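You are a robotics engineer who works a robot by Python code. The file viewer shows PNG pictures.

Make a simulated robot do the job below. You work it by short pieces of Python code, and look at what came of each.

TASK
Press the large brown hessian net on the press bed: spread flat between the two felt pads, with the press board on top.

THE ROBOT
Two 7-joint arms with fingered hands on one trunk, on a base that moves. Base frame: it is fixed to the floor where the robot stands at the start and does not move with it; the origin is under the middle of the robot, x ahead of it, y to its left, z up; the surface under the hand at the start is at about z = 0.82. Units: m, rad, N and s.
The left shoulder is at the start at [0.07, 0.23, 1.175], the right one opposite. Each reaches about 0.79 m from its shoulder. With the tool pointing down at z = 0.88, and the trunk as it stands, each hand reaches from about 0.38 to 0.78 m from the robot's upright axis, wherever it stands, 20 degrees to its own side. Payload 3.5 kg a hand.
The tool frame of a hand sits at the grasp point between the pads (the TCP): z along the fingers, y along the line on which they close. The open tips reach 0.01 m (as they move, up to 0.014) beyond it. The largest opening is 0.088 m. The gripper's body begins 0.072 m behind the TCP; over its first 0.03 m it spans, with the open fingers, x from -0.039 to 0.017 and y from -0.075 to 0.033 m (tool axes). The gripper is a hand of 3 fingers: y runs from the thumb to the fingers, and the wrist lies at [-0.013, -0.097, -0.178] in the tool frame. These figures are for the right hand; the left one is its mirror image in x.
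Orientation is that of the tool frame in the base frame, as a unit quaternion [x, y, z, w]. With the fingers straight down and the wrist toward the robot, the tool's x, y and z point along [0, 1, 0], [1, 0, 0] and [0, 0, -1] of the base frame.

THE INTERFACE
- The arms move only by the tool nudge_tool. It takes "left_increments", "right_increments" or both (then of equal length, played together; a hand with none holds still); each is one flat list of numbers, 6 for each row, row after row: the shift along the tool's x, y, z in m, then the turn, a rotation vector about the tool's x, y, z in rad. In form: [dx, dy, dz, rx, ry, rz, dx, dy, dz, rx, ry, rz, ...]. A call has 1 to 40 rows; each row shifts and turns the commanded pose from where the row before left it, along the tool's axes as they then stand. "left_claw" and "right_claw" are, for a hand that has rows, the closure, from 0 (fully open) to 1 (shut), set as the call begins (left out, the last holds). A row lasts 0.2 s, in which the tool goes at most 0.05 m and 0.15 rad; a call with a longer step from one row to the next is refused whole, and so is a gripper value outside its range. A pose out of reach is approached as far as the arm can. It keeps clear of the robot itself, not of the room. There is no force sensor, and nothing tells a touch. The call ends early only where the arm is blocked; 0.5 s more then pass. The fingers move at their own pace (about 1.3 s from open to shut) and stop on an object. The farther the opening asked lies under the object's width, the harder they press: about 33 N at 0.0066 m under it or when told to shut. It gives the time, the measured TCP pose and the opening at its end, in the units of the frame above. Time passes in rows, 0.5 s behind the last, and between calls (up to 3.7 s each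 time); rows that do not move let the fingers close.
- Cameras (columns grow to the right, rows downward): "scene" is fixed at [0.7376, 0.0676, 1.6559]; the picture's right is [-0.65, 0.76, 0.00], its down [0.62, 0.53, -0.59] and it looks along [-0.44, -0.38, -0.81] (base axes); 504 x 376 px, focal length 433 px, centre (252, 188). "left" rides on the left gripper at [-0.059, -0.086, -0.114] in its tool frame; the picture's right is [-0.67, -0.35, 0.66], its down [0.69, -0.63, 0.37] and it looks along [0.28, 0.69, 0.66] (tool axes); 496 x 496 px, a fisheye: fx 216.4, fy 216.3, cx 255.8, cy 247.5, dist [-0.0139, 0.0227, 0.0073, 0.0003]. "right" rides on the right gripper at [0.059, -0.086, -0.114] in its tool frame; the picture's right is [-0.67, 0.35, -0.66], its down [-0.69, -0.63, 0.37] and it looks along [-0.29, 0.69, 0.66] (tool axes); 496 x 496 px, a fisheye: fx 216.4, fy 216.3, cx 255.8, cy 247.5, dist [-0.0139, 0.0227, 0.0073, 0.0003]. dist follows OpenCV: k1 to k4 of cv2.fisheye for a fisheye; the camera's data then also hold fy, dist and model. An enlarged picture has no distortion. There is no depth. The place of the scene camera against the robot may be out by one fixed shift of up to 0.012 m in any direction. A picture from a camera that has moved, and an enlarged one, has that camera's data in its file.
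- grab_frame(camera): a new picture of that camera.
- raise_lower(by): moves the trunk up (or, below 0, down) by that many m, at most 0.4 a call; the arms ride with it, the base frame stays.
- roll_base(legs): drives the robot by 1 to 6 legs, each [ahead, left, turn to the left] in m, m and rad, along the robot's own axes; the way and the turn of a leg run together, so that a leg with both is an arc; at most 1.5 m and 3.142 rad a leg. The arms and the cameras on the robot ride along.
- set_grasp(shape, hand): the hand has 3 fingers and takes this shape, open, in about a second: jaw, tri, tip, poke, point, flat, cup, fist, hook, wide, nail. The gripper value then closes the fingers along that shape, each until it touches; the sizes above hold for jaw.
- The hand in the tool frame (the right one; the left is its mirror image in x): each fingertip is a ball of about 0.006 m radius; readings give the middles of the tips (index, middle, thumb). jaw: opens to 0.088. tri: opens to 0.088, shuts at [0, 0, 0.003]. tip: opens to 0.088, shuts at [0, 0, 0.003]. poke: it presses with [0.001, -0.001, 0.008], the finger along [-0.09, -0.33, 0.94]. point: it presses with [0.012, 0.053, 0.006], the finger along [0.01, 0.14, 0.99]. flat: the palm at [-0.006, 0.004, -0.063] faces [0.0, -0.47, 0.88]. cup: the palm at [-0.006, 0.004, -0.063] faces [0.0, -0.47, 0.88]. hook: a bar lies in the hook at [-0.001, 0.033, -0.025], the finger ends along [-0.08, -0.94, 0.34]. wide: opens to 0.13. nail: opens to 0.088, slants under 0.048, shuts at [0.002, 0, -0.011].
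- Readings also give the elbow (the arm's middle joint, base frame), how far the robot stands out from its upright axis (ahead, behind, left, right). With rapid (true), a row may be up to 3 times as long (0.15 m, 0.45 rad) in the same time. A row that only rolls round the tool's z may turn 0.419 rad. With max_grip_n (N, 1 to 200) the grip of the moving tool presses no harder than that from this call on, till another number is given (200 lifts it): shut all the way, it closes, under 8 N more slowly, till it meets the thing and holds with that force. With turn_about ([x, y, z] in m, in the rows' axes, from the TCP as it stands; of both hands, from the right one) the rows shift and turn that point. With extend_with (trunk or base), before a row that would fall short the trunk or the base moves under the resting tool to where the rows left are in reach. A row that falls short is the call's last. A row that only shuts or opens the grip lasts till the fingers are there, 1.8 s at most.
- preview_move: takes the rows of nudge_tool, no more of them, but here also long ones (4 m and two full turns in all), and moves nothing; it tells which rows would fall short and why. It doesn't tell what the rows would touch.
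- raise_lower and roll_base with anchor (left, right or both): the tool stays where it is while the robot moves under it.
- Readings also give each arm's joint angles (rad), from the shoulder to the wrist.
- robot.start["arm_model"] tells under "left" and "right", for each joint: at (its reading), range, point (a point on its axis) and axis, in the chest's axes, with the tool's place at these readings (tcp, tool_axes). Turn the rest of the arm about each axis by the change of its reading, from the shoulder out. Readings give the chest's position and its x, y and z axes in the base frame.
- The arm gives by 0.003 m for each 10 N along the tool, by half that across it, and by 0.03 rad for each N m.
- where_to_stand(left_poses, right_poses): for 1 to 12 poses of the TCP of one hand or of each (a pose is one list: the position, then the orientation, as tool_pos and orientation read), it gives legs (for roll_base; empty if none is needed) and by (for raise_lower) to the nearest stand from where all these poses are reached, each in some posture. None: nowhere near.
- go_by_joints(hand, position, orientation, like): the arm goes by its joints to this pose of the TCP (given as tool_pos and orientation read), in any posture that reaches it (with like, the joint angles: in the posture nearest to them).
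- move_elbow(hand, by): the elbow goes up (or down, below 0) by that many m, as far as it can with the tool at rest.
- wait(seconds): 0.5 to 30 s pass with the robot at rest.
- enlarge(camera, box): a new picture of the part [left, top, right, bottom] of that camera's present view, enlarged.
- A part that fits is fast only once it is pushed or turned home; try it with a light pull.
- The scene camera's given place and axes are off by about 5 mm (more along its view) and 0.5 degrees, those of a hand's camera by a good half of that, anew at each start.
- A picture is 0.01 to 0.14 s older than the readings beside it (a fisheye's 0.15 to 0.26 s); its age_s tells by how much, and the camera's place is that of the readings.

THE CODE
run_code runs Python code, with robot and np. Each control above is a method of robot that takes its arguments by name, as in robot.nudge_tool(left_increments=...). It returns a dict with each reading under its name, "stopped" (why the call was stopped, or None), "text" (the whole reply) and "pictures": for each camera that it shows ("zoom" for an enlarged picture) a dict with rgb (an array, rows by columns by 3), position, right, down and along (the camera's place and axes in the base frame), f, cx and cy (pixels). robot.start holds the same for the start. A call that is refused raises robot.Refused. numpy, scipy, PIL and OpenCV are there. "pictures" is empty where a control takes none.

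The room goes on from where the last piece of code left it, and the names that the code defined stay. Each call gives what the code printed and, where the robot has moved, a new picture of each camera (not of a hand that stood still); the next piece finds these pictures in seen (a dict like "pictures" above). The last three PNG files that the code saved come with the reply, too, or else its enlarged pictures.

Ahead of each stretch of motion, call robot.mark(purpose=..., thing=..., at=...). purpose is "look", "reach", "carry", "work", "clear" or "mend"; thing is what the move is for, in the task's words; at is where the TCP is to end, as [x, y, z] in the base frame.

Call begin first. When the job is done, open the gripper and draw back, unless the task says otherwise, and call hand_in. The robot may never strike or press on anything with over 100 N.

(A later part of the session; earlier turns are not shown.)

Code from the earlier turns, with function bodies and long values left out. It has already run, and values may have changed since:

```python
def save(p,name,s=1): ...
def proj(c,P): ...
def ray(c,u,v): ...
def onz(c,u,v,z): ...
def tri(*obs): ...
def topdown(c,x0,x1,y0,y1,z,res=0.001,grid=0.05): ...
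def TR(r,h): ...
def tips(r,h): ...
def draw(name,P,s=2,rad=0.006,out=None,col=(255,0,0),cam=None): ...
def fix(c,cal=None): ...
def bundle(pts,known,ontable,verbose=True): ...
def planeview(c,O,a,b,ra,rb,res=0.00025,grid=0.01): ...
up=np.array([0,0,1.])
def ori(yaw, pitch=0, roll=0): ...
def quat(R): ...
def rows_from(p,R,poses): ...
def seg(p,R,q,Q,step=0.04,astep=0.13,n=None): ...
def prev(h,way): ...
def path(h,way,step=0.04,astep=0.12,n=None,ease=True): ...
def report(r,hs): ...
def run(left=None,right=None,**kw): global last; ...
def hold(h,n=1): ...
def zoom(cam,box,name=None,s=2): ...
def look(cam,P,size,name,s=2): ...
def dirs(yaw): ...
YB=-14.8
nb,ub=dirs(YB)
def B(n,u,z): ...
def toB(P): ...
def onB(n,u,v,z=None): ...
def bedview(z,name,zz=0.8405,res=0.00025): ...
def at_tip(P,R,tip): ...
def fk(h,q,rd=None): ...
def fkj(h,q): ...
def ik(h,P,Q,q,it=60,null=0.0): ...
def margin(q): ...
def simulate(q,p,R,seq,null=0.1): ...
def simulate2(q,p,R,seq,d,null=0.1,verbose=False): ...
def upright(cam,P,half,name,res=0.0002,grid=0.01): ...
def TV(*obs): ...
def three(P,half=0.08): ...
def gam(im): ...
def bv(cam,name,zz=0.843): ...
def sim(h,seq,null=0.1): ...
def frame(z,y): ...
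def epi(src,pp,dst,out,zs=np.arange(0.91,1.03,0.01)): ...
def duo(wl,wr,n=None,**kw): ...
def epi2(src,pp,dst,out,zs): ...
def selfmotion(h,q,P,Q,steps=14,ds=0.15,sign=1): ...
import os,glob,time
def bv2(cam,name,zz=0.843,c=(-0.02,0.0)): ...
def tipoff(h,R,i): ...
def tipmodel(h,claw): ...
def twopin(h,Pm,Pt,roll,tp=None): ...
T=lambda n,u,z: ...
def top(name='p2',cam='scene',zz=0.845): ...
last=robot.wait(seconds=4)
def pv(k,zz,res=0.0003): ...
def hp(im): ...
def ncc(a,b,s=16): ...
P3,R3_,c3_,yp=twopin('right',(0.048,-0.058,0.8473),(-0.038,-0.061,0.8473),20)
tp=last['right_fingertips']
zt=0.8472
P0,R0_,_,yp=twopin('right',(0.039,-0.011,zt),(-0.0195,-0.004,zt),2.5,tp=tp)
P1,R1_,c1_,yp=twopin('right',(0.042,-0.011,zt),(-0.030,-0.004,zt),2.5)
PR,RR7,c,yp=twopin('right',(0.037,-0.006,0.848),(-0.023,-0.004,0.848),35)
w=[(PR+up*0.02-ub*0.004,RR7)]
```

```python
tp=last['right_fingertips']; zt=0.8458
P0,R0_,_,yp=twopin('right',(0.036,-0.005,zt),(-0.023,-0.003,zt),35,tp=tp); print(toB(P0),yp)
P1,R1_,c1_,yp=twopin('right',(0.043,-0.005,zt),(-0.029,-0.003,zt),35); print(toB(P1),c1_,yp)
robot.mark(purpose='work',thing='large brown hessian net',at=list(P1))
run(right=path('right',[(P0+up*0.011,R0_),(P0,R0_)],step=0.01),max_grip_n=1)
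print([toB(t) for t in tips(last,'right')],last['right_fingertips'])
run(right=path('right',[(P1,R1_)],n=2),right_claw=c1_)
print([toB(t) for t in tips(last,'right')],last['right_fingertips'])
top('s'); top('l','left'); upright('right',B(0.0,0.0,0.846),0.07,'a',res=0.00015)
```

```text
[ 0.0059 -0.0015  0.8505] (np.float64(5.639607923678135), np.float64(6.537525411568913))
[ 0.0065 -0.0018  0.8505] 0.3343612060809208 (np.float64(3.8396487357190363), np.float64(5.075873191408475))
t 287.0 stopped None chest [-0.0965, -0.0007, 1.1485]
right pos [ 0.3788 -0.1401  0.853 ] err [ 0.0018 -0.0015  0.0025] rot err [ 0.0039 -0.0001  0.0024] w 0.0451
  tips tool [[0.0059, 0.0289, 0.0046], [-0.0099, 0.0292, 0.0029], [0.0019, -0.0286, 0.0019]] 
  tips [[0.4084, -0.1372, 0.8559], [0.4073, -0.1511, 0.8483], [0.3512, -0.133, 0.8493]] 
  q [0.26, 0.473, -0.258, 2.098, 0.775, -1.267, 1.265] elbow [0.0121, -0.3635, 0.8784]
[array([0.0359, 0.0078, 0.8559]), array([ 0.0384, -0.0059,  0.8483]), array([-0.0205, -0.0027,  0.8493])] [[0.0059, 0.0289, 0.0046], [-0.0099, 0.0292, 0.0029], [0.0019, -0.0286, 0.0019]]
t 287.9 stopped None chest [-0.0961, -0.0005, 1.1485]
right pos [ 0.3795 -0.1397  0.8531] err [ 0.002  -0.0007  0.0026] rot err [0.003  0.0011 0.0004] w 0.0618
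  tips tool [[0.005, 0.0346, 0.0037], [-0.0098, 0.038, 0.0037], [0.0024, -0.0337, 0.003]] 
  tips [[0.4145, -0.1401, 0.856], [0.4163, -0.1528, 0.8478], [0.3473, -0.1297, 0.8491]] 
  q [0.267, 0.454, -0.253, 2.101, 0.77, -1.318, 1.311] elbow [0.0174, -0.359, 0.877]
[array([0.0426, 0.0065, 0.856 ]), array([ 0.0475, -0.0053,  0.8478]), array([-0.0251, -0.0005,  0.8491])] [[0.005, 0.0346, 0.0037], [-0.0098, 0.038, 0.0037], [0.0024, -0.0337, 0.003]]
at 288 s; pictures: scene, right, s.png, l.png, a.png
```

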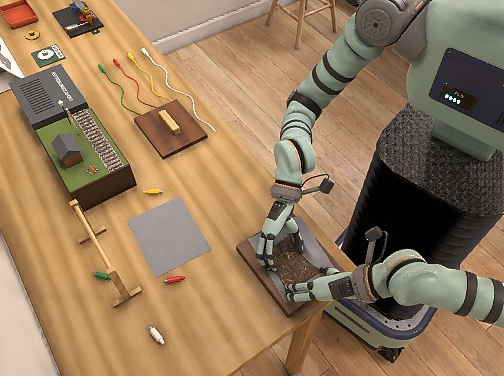

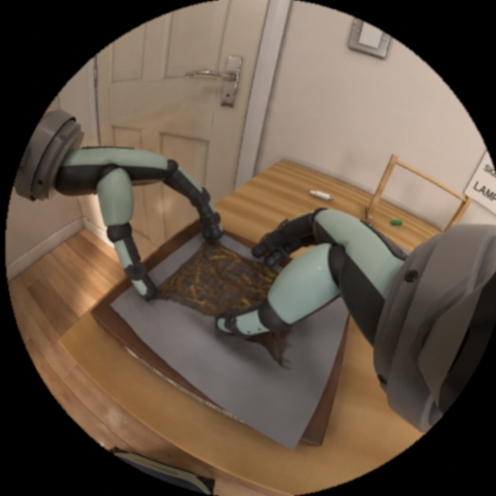

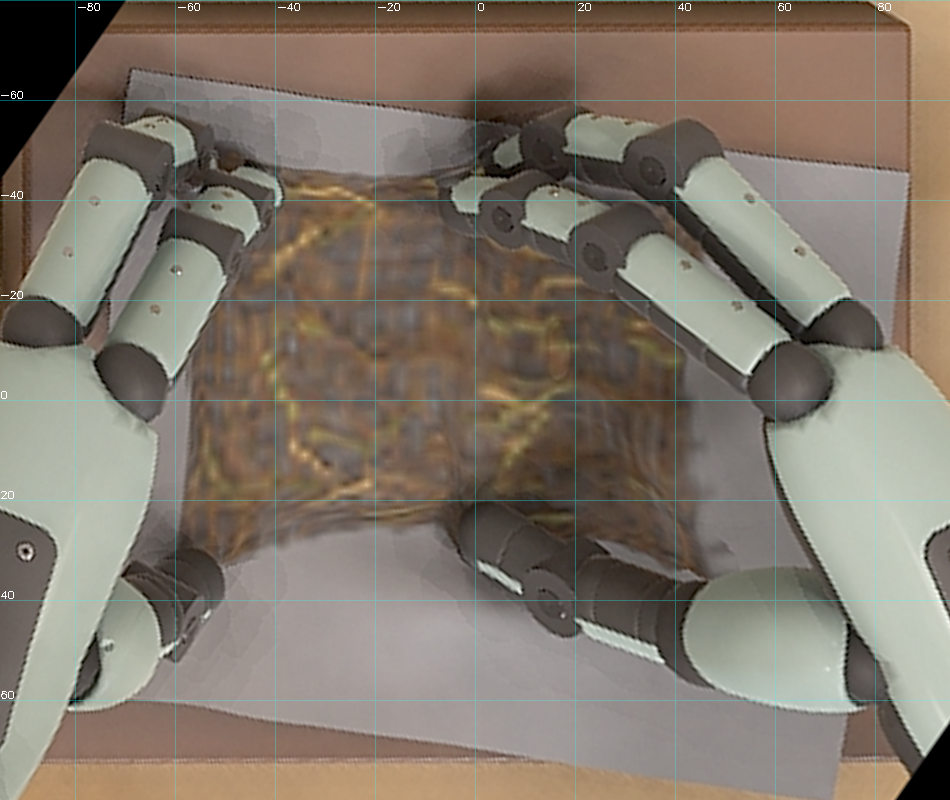

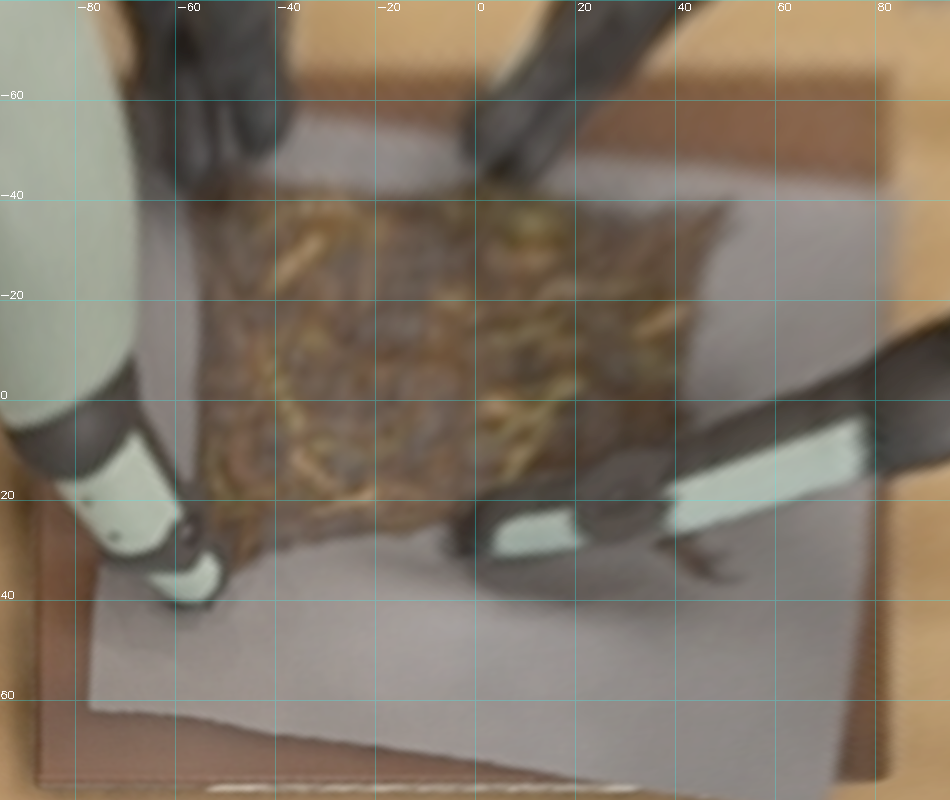

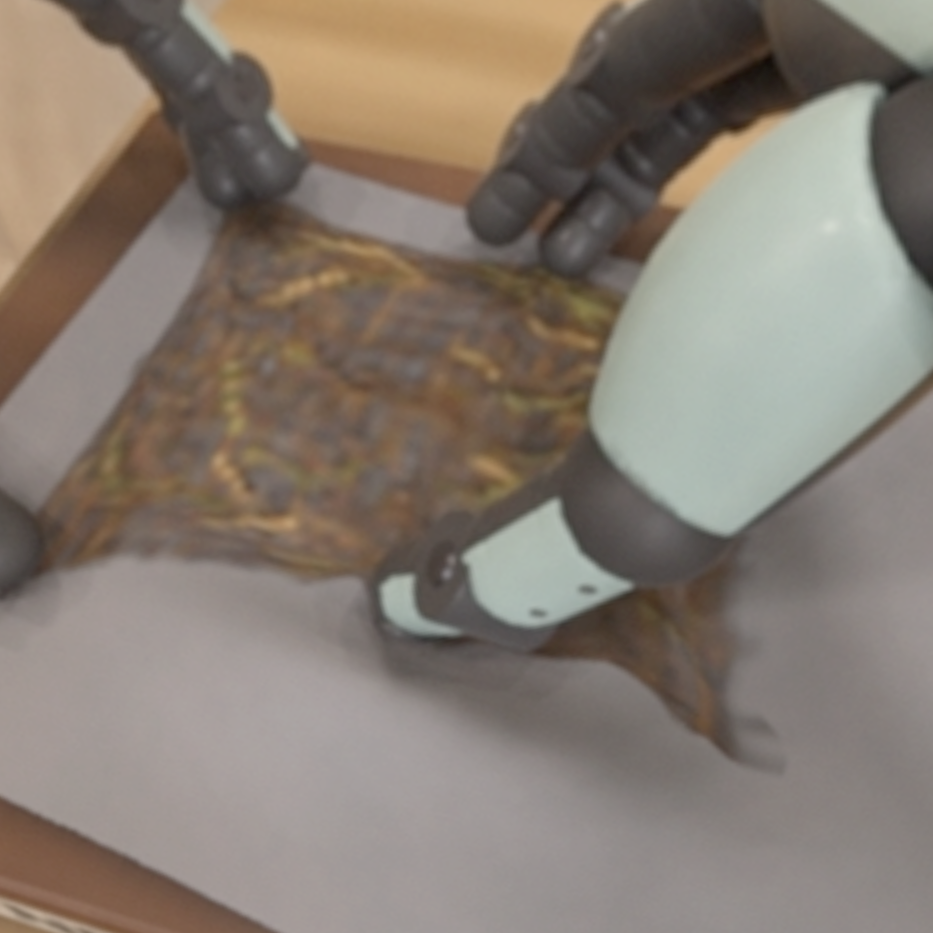

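```python
robot.mark(purpose='mend',thing='felt pad',at=list(P1+nb*0.011))
P2,R2_,_,yp=twopin('right',(0.053,-0.002,0.8452),(-0.019,-0.005,0.8464),35)
t0=time.time(); run(right=path('right',[(P2,R2_)],n=4)); print('wall',time.time()-t0)
print([toB(t) for t in tips(last,'right')],last['right_fingertips'])
top('s'); top('l','left')
upright('right',B(0.01,0.03,0.845),0.04,'a',res=0.00008)
```

```text
t 288.9 stopped None chest [-0.0967, -0.0005, 1.1484]
right pos [ 0.387  -0.1406  0.8518] err [-0.0002  0.0005  0.0013] rot err [ 0.0037 -0.0088  0.0002] w 0.057
  tips tool [[0.0033, 0.0337, 0.0041], [-0.008, 0.0344, 0.0025], [0.0019, -0.0355, 0.0031]] 
  tips [[0.4211, -0.1397, 0.8531], [0.4209, -0.1499, 0.8479], [0.3524, -0.133, 0.8475]] 
  q [0.311, 0.501, -0.253, 2.044, 0.869, -1.279, 1.241] elbow [0.0306, -0.3721, 0.885]
wall 4.426902532577515
[array([0.0488, 0.0087, 0.8531]), array([ 0.0512, -0.0012,  0.8479]), array([-0.0193, -0.0024,  0.8475])] [[0.0033, 0.0337, 0.0041], [-0.008, 0.0344, 0.0025], [0.0019, -0.0355, 0.0031]]
at 289 s; pictures: scene, right, s.png, l.png, a.png
```

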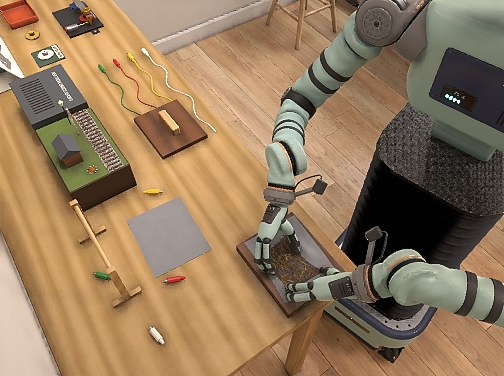

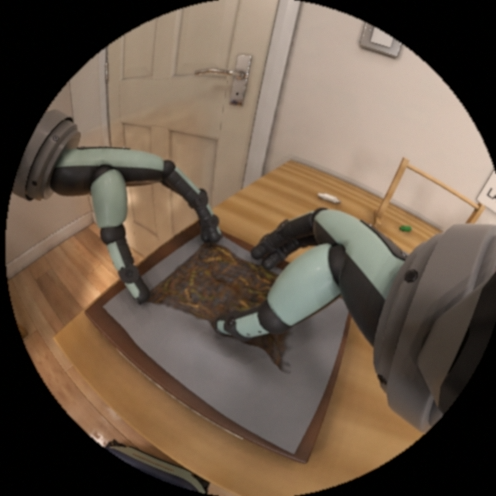

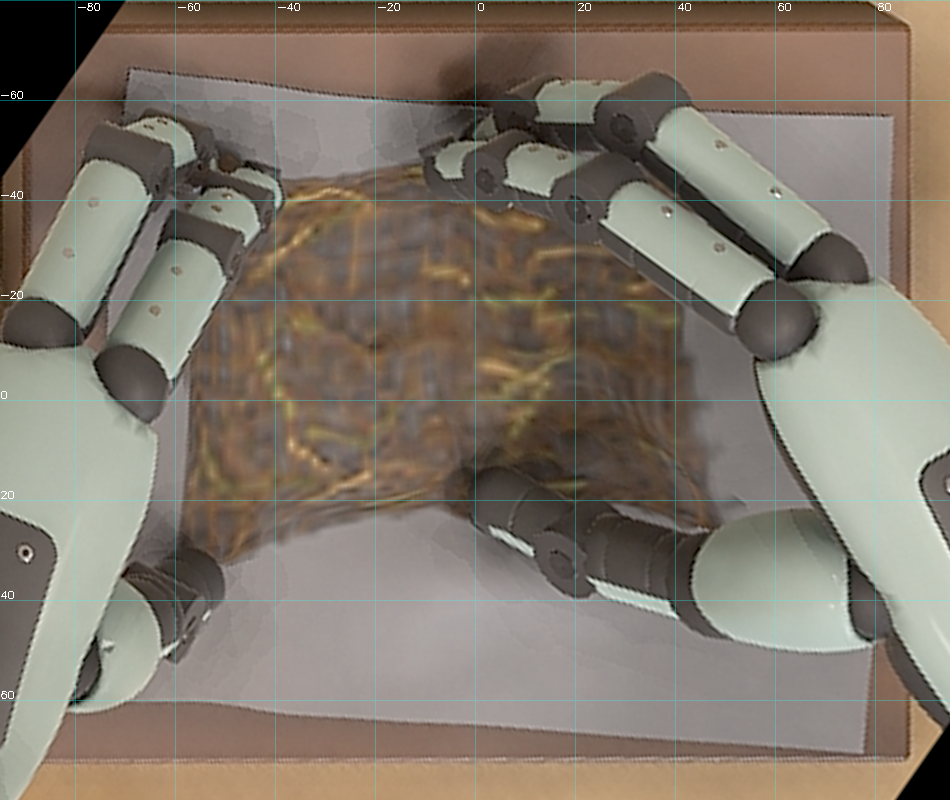

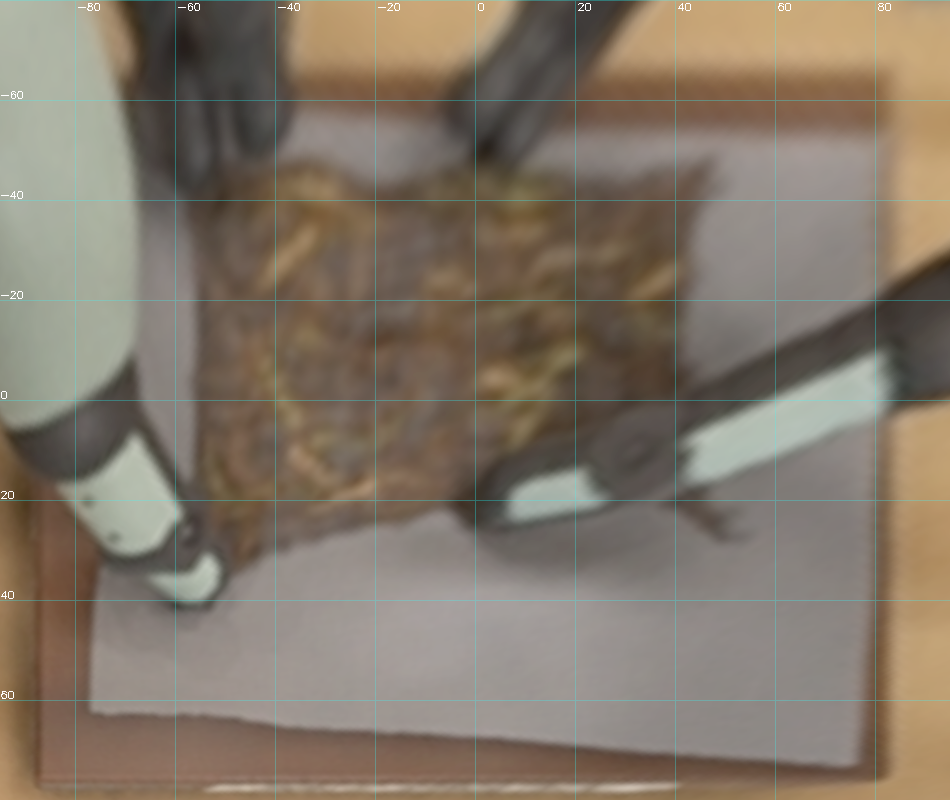

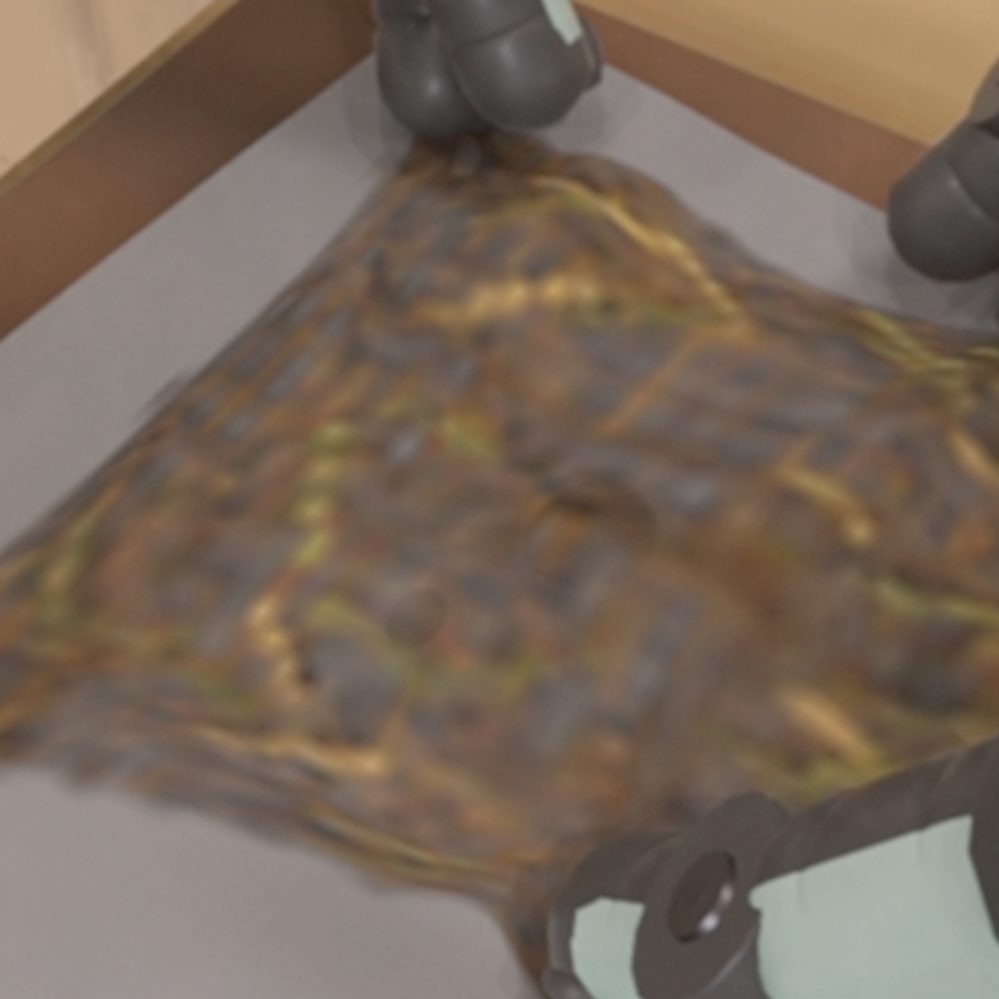

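```python
P3,R3_,c3_,yp=twopin('right',(0.053,-0.002,0.8450),(-0.030,-0.005,0.8466),35); print(c3_,yp)
robot.mark(purpose='work',thing='large brown hessian net',at=list(P3))
run(right=path('right',[(P3,R3_)],n=2),right_claw=c3_)
print([toB(t) for t in tips(last,'right')],last['right_fingertips'])
top('s'); upright('left',B(0.005,0.0,0.846),0.07,'b',res=0.00015); upright('right',B(0.0,0.0,0.846),0.07,'a',res=0.00015)
```

```text
0.20416313853854492 (np.float64(6.6185908440549), np.float64(3.4100410345978402))
t 289.8 stopped None chest [-0.0964, -0.0005, 1.1484]
right pos [ 0.3836 -0.1397  0.8533] err [ 0.0016 -0.0002  0.003 ] rot err [-0.0005 -0.0074  0.0014] w 0.0709
  tips tool [[0.0051, 0.0398, 0.0049], [-0.0088, 0.0391, 0.003], [0.0005, -0.0405, 0.0028]] 
  tips [[0.424, -0.1384, 0.8549], [0.4219, -0.1507, 0.8484], [0.344, -0.132, 0.8486]] 
  q [0.304, 0.489, -0.255, 2.065, 0.855, -1.312, 1.276] elbow [0.0279, -0.3706, 0.8813]
[array([0.0512, 0.0107, 0.8549]), array([ 0.0524, -0.0018,  0.8484]), array([-0.0277, -0.0036,  0.8486])] [[0.0051, 0.0398, 0.0049], [-0.0088, 0.0391, 0.003], [0.0005, -0.0405, 0.0028]]
at 290 s; pictures: scene, right, s.png, b.png, a.png
```

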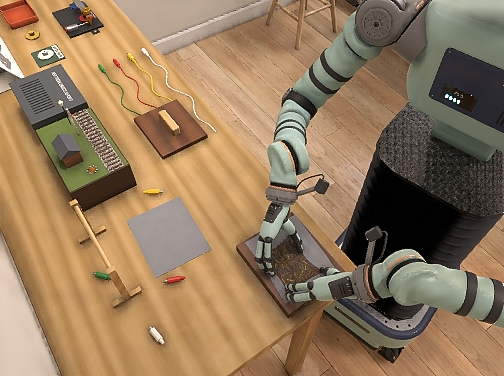

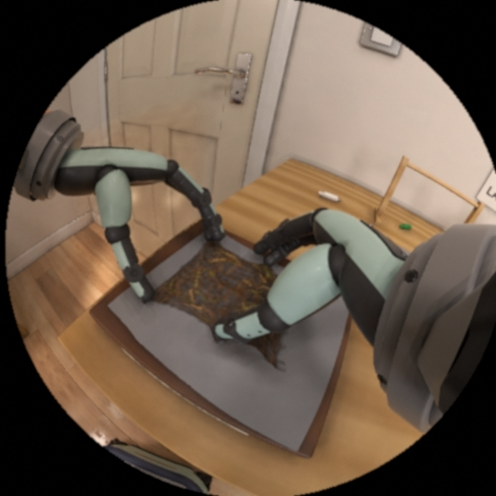

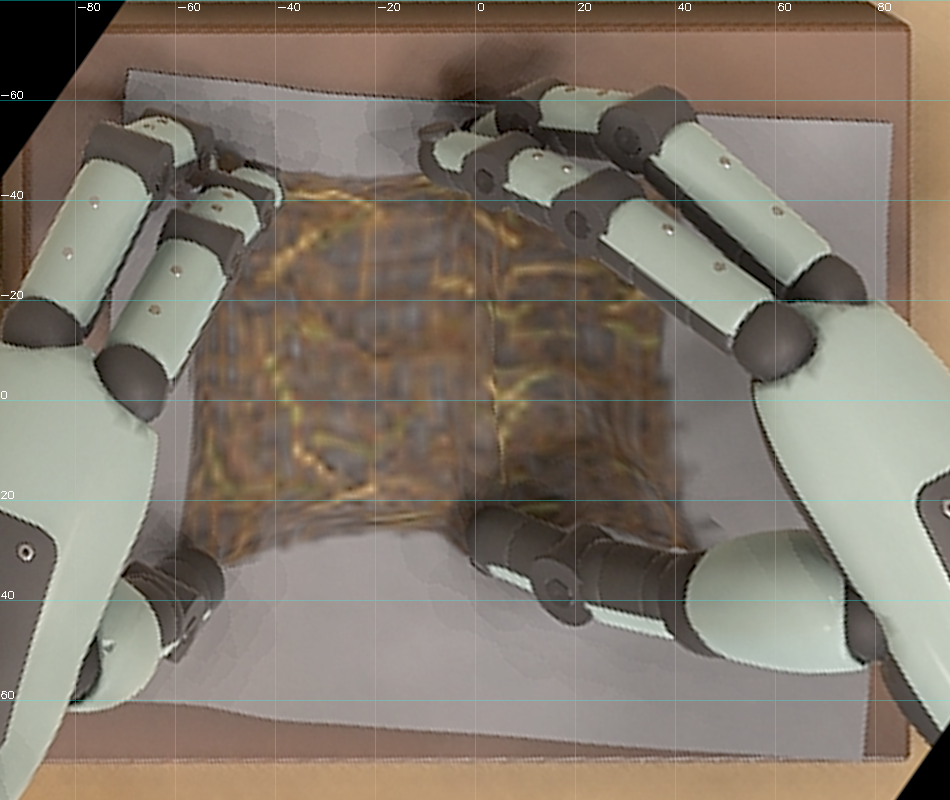

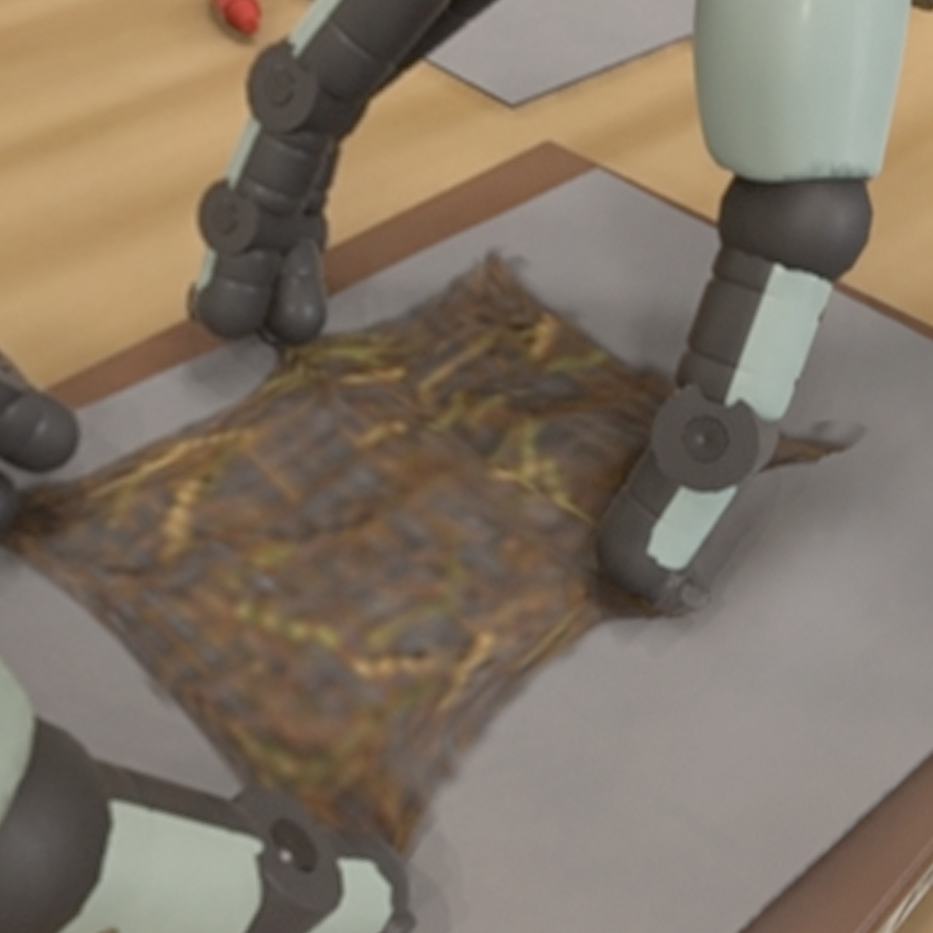

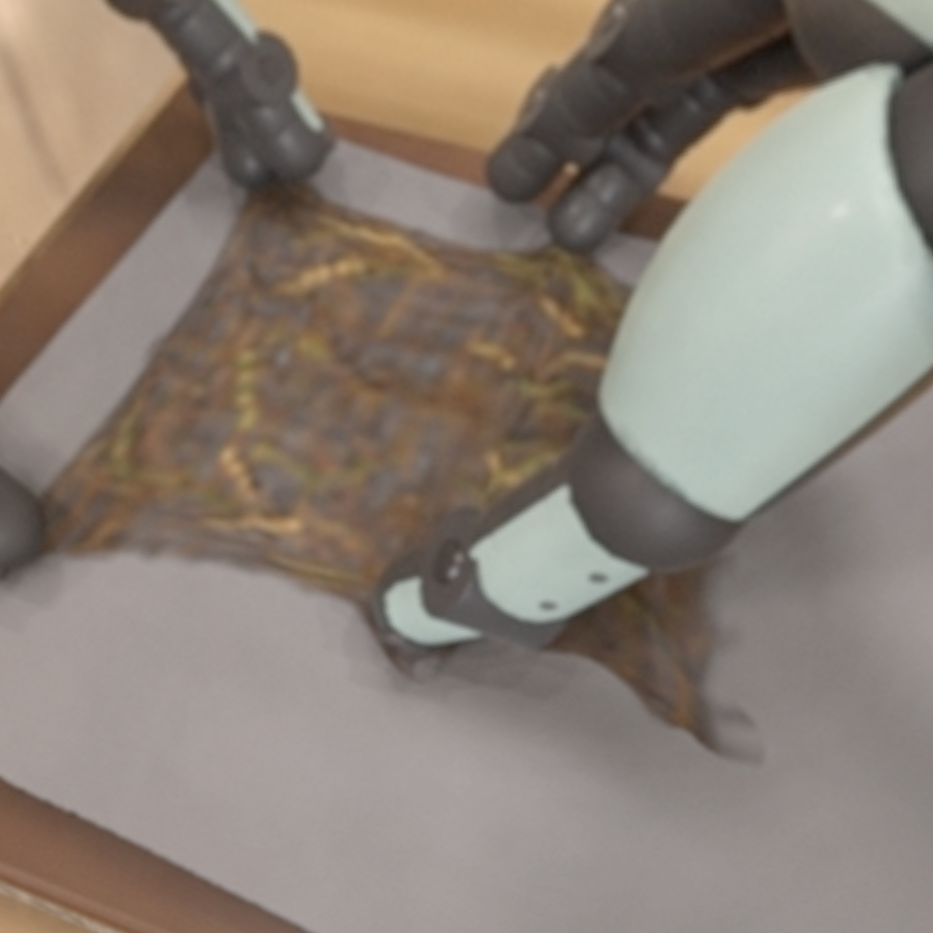

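```python
P4,R4_,c4_,yp=twopin('right',(0.054,-0.002,0.8450),(-0.037,-0.005,0.8468),35); print(c4_,yp)
run(right=path('right',[(P4,R4_)],n=2),right_claw=c4_)
print([toB(t) for t in tips(last,'right')],last['right_fingertips'])
top('s'); upright('left',B(0.005,0.0,0.846),0.07,'b',res=0.00015); upright('right',B(0.0,0.0,0.846),0.07,'a',res=0.00015)
```

```text
0.11002068139072246 (np.float64(5.931485320388118), np.float64(3.0629023591565168))
t 290.7 stopped None chest [-0.0955, 0.0003, 1.1486]
right pos [ 0.3801 -0.1383  0.8519] err [0.0009 0.0004 0.0016] rot err [ 0.0041 -0.0032  0.0035] w 0.0814
  tips tool [[0.005, 0.0451, 0.0033], [-0.0103, 0.0508, 0.0027], [0.0013, -0.0485, 0.0026]] 
  tips [[0.4255, -0.1392, 0.8546], [0.4297, -0.1528, 0.8466], [0.3327, -0.1285, 0.8478]] 
  q [0.297, 0.483, -0.255, 2.075, 0.852, -1.332, 1.299] elbow [0.0273, -0.3669, 0.8823]
[array([0.0529, 0.0103, 0.8546]), array([ 0.0604, -0.0018,  0.8466]), array([-0.0396, -0.0031,  0.8478])] [[0.005, 0.0451, 0.0033], [-0.0103, 0.0508, 0.0027], [0.0013, -0.0485, 0.0026]]
at 291 s; pictures: scene, right, s.png, b.png, a.png
```

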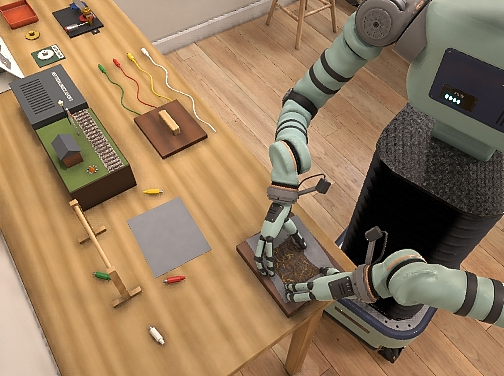

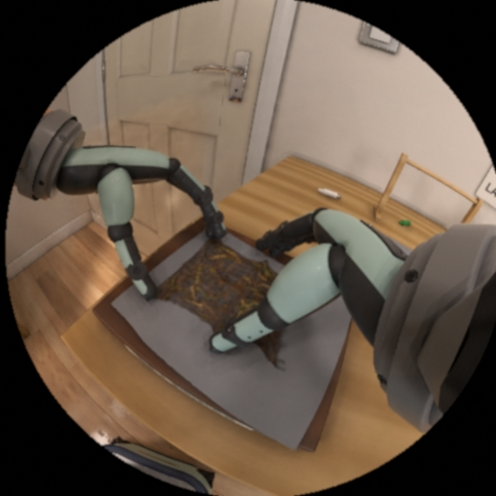

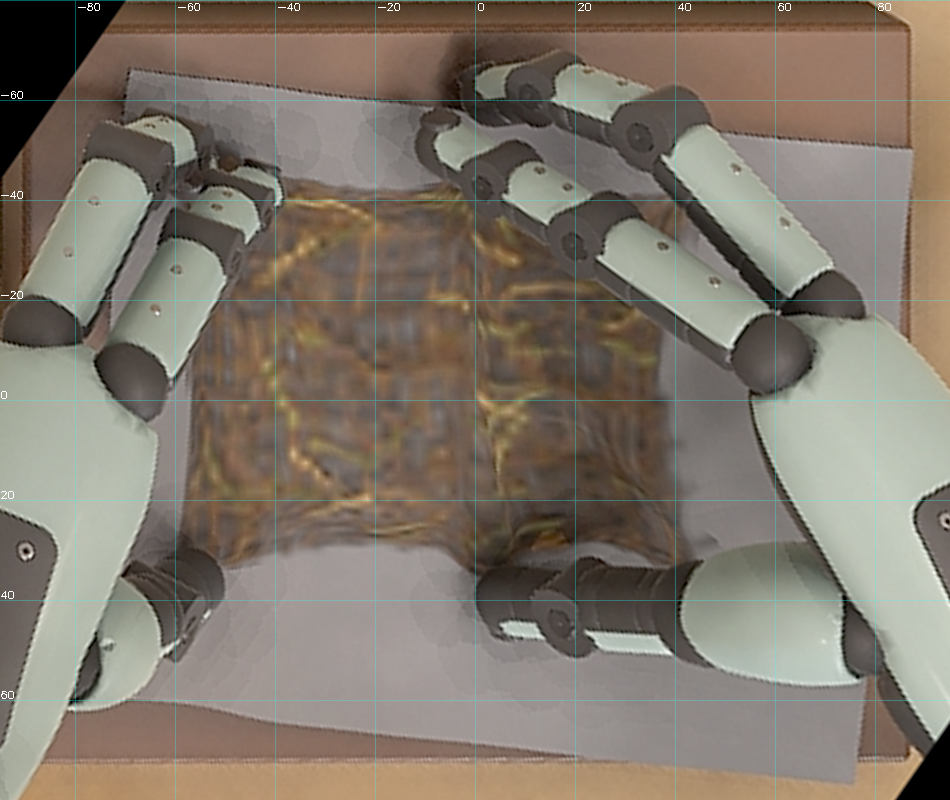

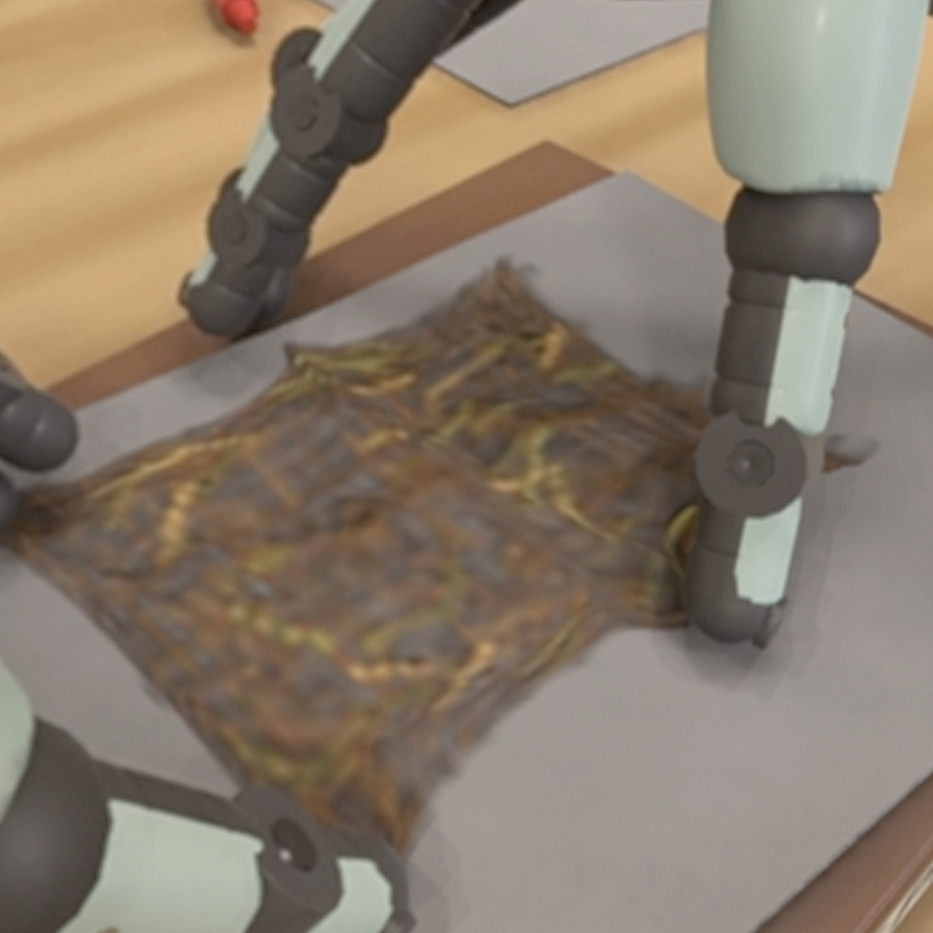

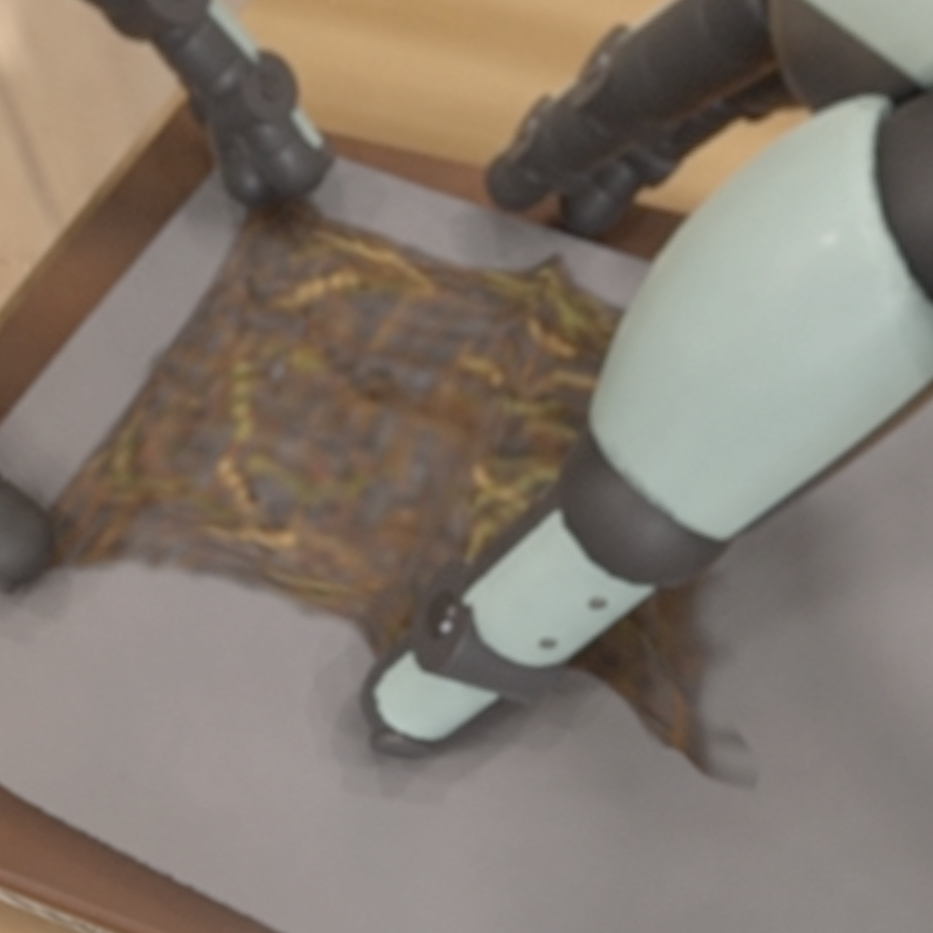

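```python
zt=0.8462
F0,RF0,cF,yp=twopin('right',(0.022,-0.069,zt),(-0.053,-0.063,zt),33); print(toB(F0),cF,yp)
F1,RF1,_,yp=twopin('right',(0.037,-0.069,zt),(-0.038,-0.065,zt),33)
robot.mark(purpose='mend',thing='felt pad',at=list(F1))
run(right=[(P4+up*0.005,R4_),(P4+up*0.016,R4_)])
w=[(B(-0.003,-0.035,0.876),R4_),(F0+up*0.014,RF0),(F0+up*0.008,RF0)]
print(prev('right',w+[(F0,RF0),(F1,RF1)]).split('\n')[0])
run(right=path('right',w,step=0.025),right_claw=cF,max_grip_n=200)
print([toB(t) for t in tips(last,'right')])
top('p1')
run(right=path('right',[(F0,RF0)],n=2)+[(F0+(F1-F0)*s,RF1) for s in (0.2,0.5,0.8,1.0)],max_grip_n=1)
print([toB(t) for t in tips(last,'right')],last['right_fingertips'])
top('s'); top('l','left')
```

```text
[-0.0159 -0.0636  0.8507] 0.2964571347554547 (np.float64(0.7406366510912061), np.float64(4.713662292727841))
t 291.7 stopped None chest [-0.0952, 0.0002, 1.1486]
right pos [ 0.3798 -0.138   0.8665] err [0.0006 0.0007 0.0002] rot err [ 0.0014 -0.003   0.0034] w 0.0783
  tips tool [[0.005, 0.0451, 0.0033], [-0.0085, 0.0453, 0.0033], [-0.0001, -0.0461, 0.0034]] 
  tips [[0.4252, -0.1389, 0.8692], [0.4242, -0.1499, 0.8615], [0.3347, -0.1292, 0.8611]] 
  q [0.316, 0.492, -0.246, 2.108, 0.881, -1.391, 1.337] elbow [0.0309, -0.3699, 0.8843]
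every row is in reach
t 293.2 stopped None chest [-0.0955, 0.0001, 1.1486]
right pos [ 0.3402 -0.1924  0.8579] err [ 0.0001  0.0006 -0.0008] rot err [-0.0016 -0.005   0.005 ] w 0.058
  tips tool [[0.0048, 0.0359, 0.0026], [-0.0091, 0.0355, 0.0029], [-0.0007, -0.0338, 0.0031]] 
  tips [[0.3762, -0.1956, 0.8615], [0.3737, -0.2069, 0.8536], [0.308, -0.1834, 0.852]] 
  q [0.113, 0.557, -0.155, 2.257, 0.82, -1.353, 1.34] elbow [-0.0319, -0.3958, 0.8827]
[array([ 0.0197, -0.0569,  0.8615]), array([ 0.0201, -0.0684,  0.8536]), array([-0.0494, -0.0625,  0.852 ])]
t 294.9 stopped None chest [-0.0965, -0.0008, 1.1474]
right pos [ 0.3546 -0.198   0.8534] err [ 0.0003 -0.0002  0.0027] rot err [0.005  0.0042 0.0007] w 0.0593
  tips tool [[0.0051, 0.0373, 0.0025], [-0.0092, 0.0373, 0.0037], [0.0011, -0.0387, 0.0027]] 
  tips [[0.3921, -0.2005, 0.857], [0.3903, -0.2117, 0.8482], [0.3176, -0.1873, 0.8488]] 
  q [0.15, 0.583, -0.152, 2.18, 0.871, -1.299, 1.285] elbow [-0.0152, -0.3975, 0.8891]
[array([ 0.0363, -0.0576,  0.857 ]), array([ 0.0374, -0.0689,  0.8482]), array([-0.0391, -0.0638,  0.8488])] [[0.0051, 0.0373, 0.0025], [-0.0092, 0.0373, 0.0037], [0.0011, -0.0387, 0.0027]]
at 295 s; pictures: scene, right, p1.png, s.png, l.png
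```

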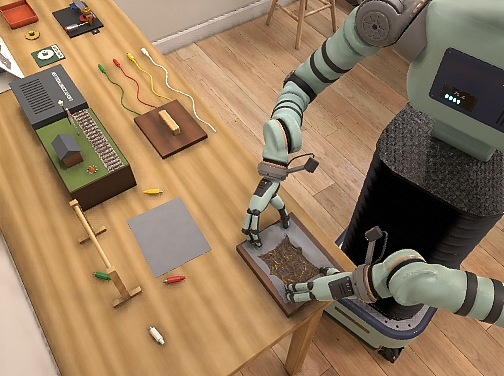

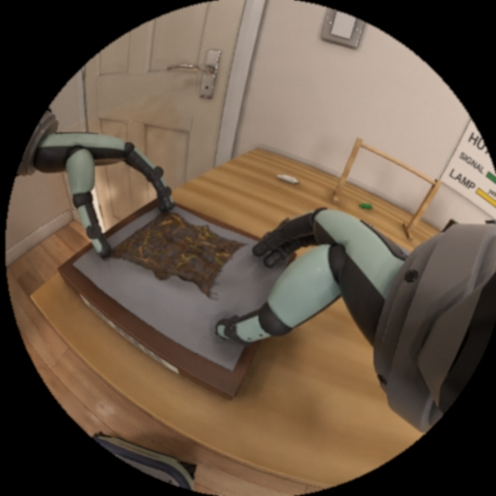

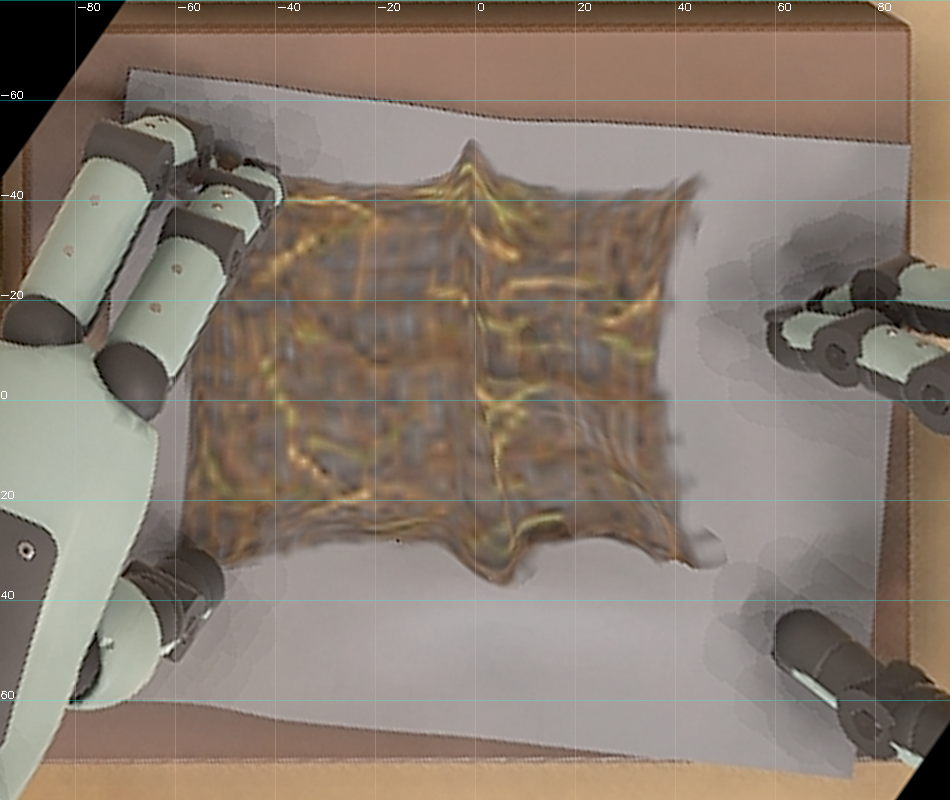

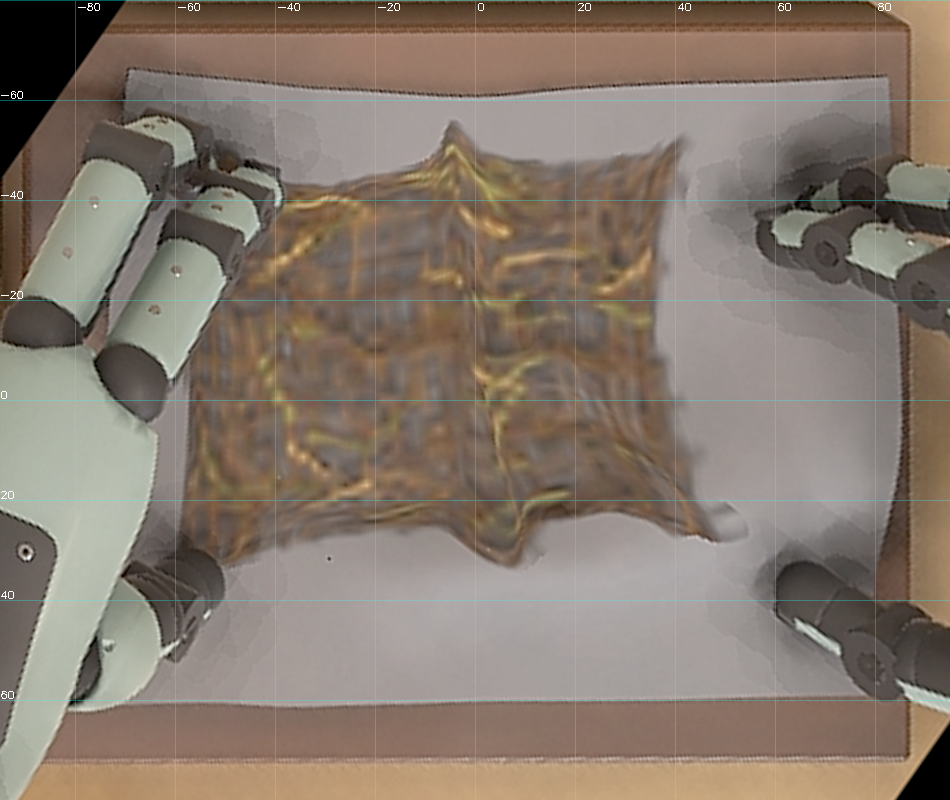

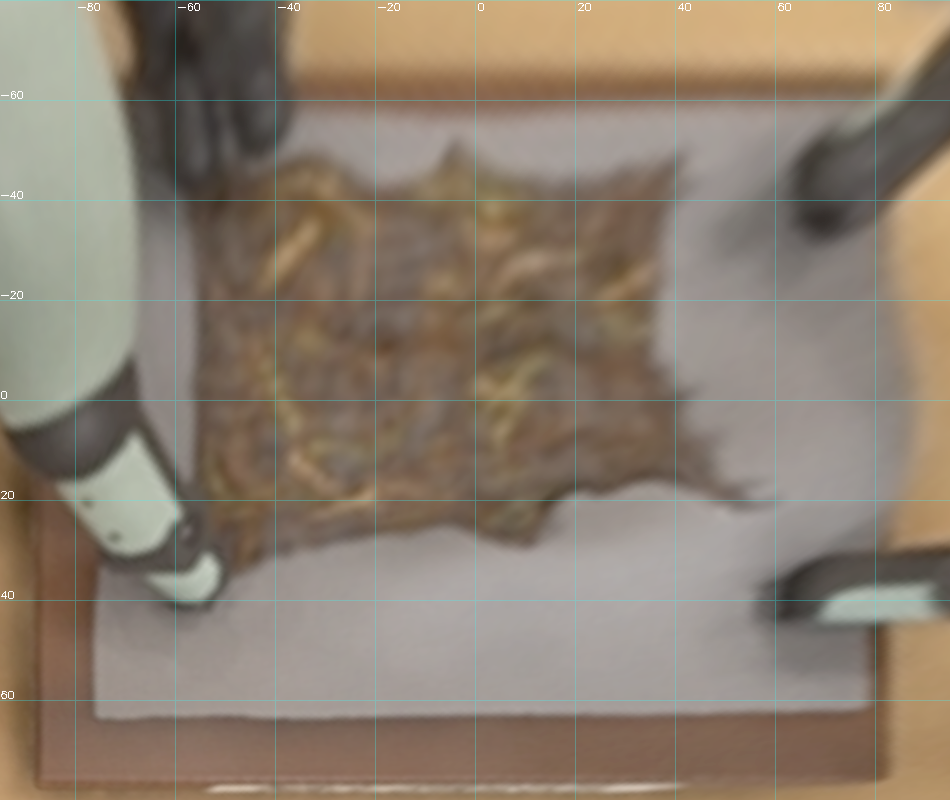

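```python
run(right=hold('right',2),right_claw=cF-0.06)
PR,RR8,c,yp=twopin('right',(0.048,-0.038,0.848),(-0.024,-0.044,0.848),33); print(toB(PR),c,yp)
robot.mark(purpose='reach',thing='large brown hessian net',at=list(PR))
run(right=[(F1+up*0.006,RF1),(F1+up*0.016,RF1)])
run(right=path('right',[(PR+up*0.02-ub*0.006,RR8)],step=0.012),right_claw=c,max_grip_n=200)
print([toB(t) for t in tips(last,'right')])
three(B(0.01,-0.035,0.847),0.055)
```

```text
t 295.9 stopped None chest [-0.0961, -0.0009, 1.1474]
right pos [ 0.3556 -0.1993  0.8528] err [ 0.0013 -0.0015  0.0021] rot err [0.008  0.0035 0.0021] w 0.0668
  tips tool [[0.005, 0.0406, 0.0031], [-0.009, 0.04, 0.0042], [-0.0001, -0.0391, 0.003]] 
  tips [[0.3964, -0.2023, 0.8561], [0.3941, -0.2131, 0.8475], [0.3181, -0.1894, 0.8472]] 
  q [0.154, 0.583, -0.15, 2.18, 0.873, -1.302, 1.288] elbow [-0.0152, -0.3975, 0.8891]
[ 0.0112 -0.0387  0.8526] 0.33174275142784926 (np.float64(10.347201302401652), np.float64(4.871169333724379))
t 296.8 stopped None chest [-0.0949, -0.001, 1.1474]
right pos [ 0.3537 -0.198   0.8662] err [-0.0006 -0.0002 -0.0005] rot err [ 0.0043 -0.002   0.0018] w 0.0665
  tips tool [[0.005, 0.0406, 0.0031], [-0.009, 0.04, 0.0042], [-0.0011, -0.0406, 0.0023]] 
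  tips [[0.3945, -0.201, 0.8697], [0.3922, -0.2118, 0.8611], [0.3145, -0.189, 0.8603]] 
  q [0.168, 0.595, -0.14, 2.213, 0.897, -1.351, 1.323] elbow [-0.009, -0.404, 0.8936]
t 297.9 stopped None chest [-0.0946, -0.001, 1.1474]
right pos [ 0.3727 -0.1823  0.8712] err [ 0.0016 -0.0006 -0.0014] rot err [-0.001  -0.0018  0.0017] w 0.0591
  tips tool [[0.0049, 0.0348, 0.0041], [-0.0091, 0.035, 0.0034], [-0.0006, -0.0357, 0.0029]] 
  tips [[0.4078, -0.1786, 0.8734], [0.4077, -0.1908, 0.8665], [0.3376, -0.1786, 0.8654]] 
  q [0.269, 0.642, -0.178, 2.124, 1.03, -1.304, 1.197] elbow [0.0184, -0.4098, 0.9022]
[array([ 0.0459, -0.0324,  0.8734]), array([ 0.0489, -0.0441,  0.8665]), array([-0.0221, -0.0502,  0.8654])]
at 298 s; pictures: scene, right, a.png, b.png, c.png
```

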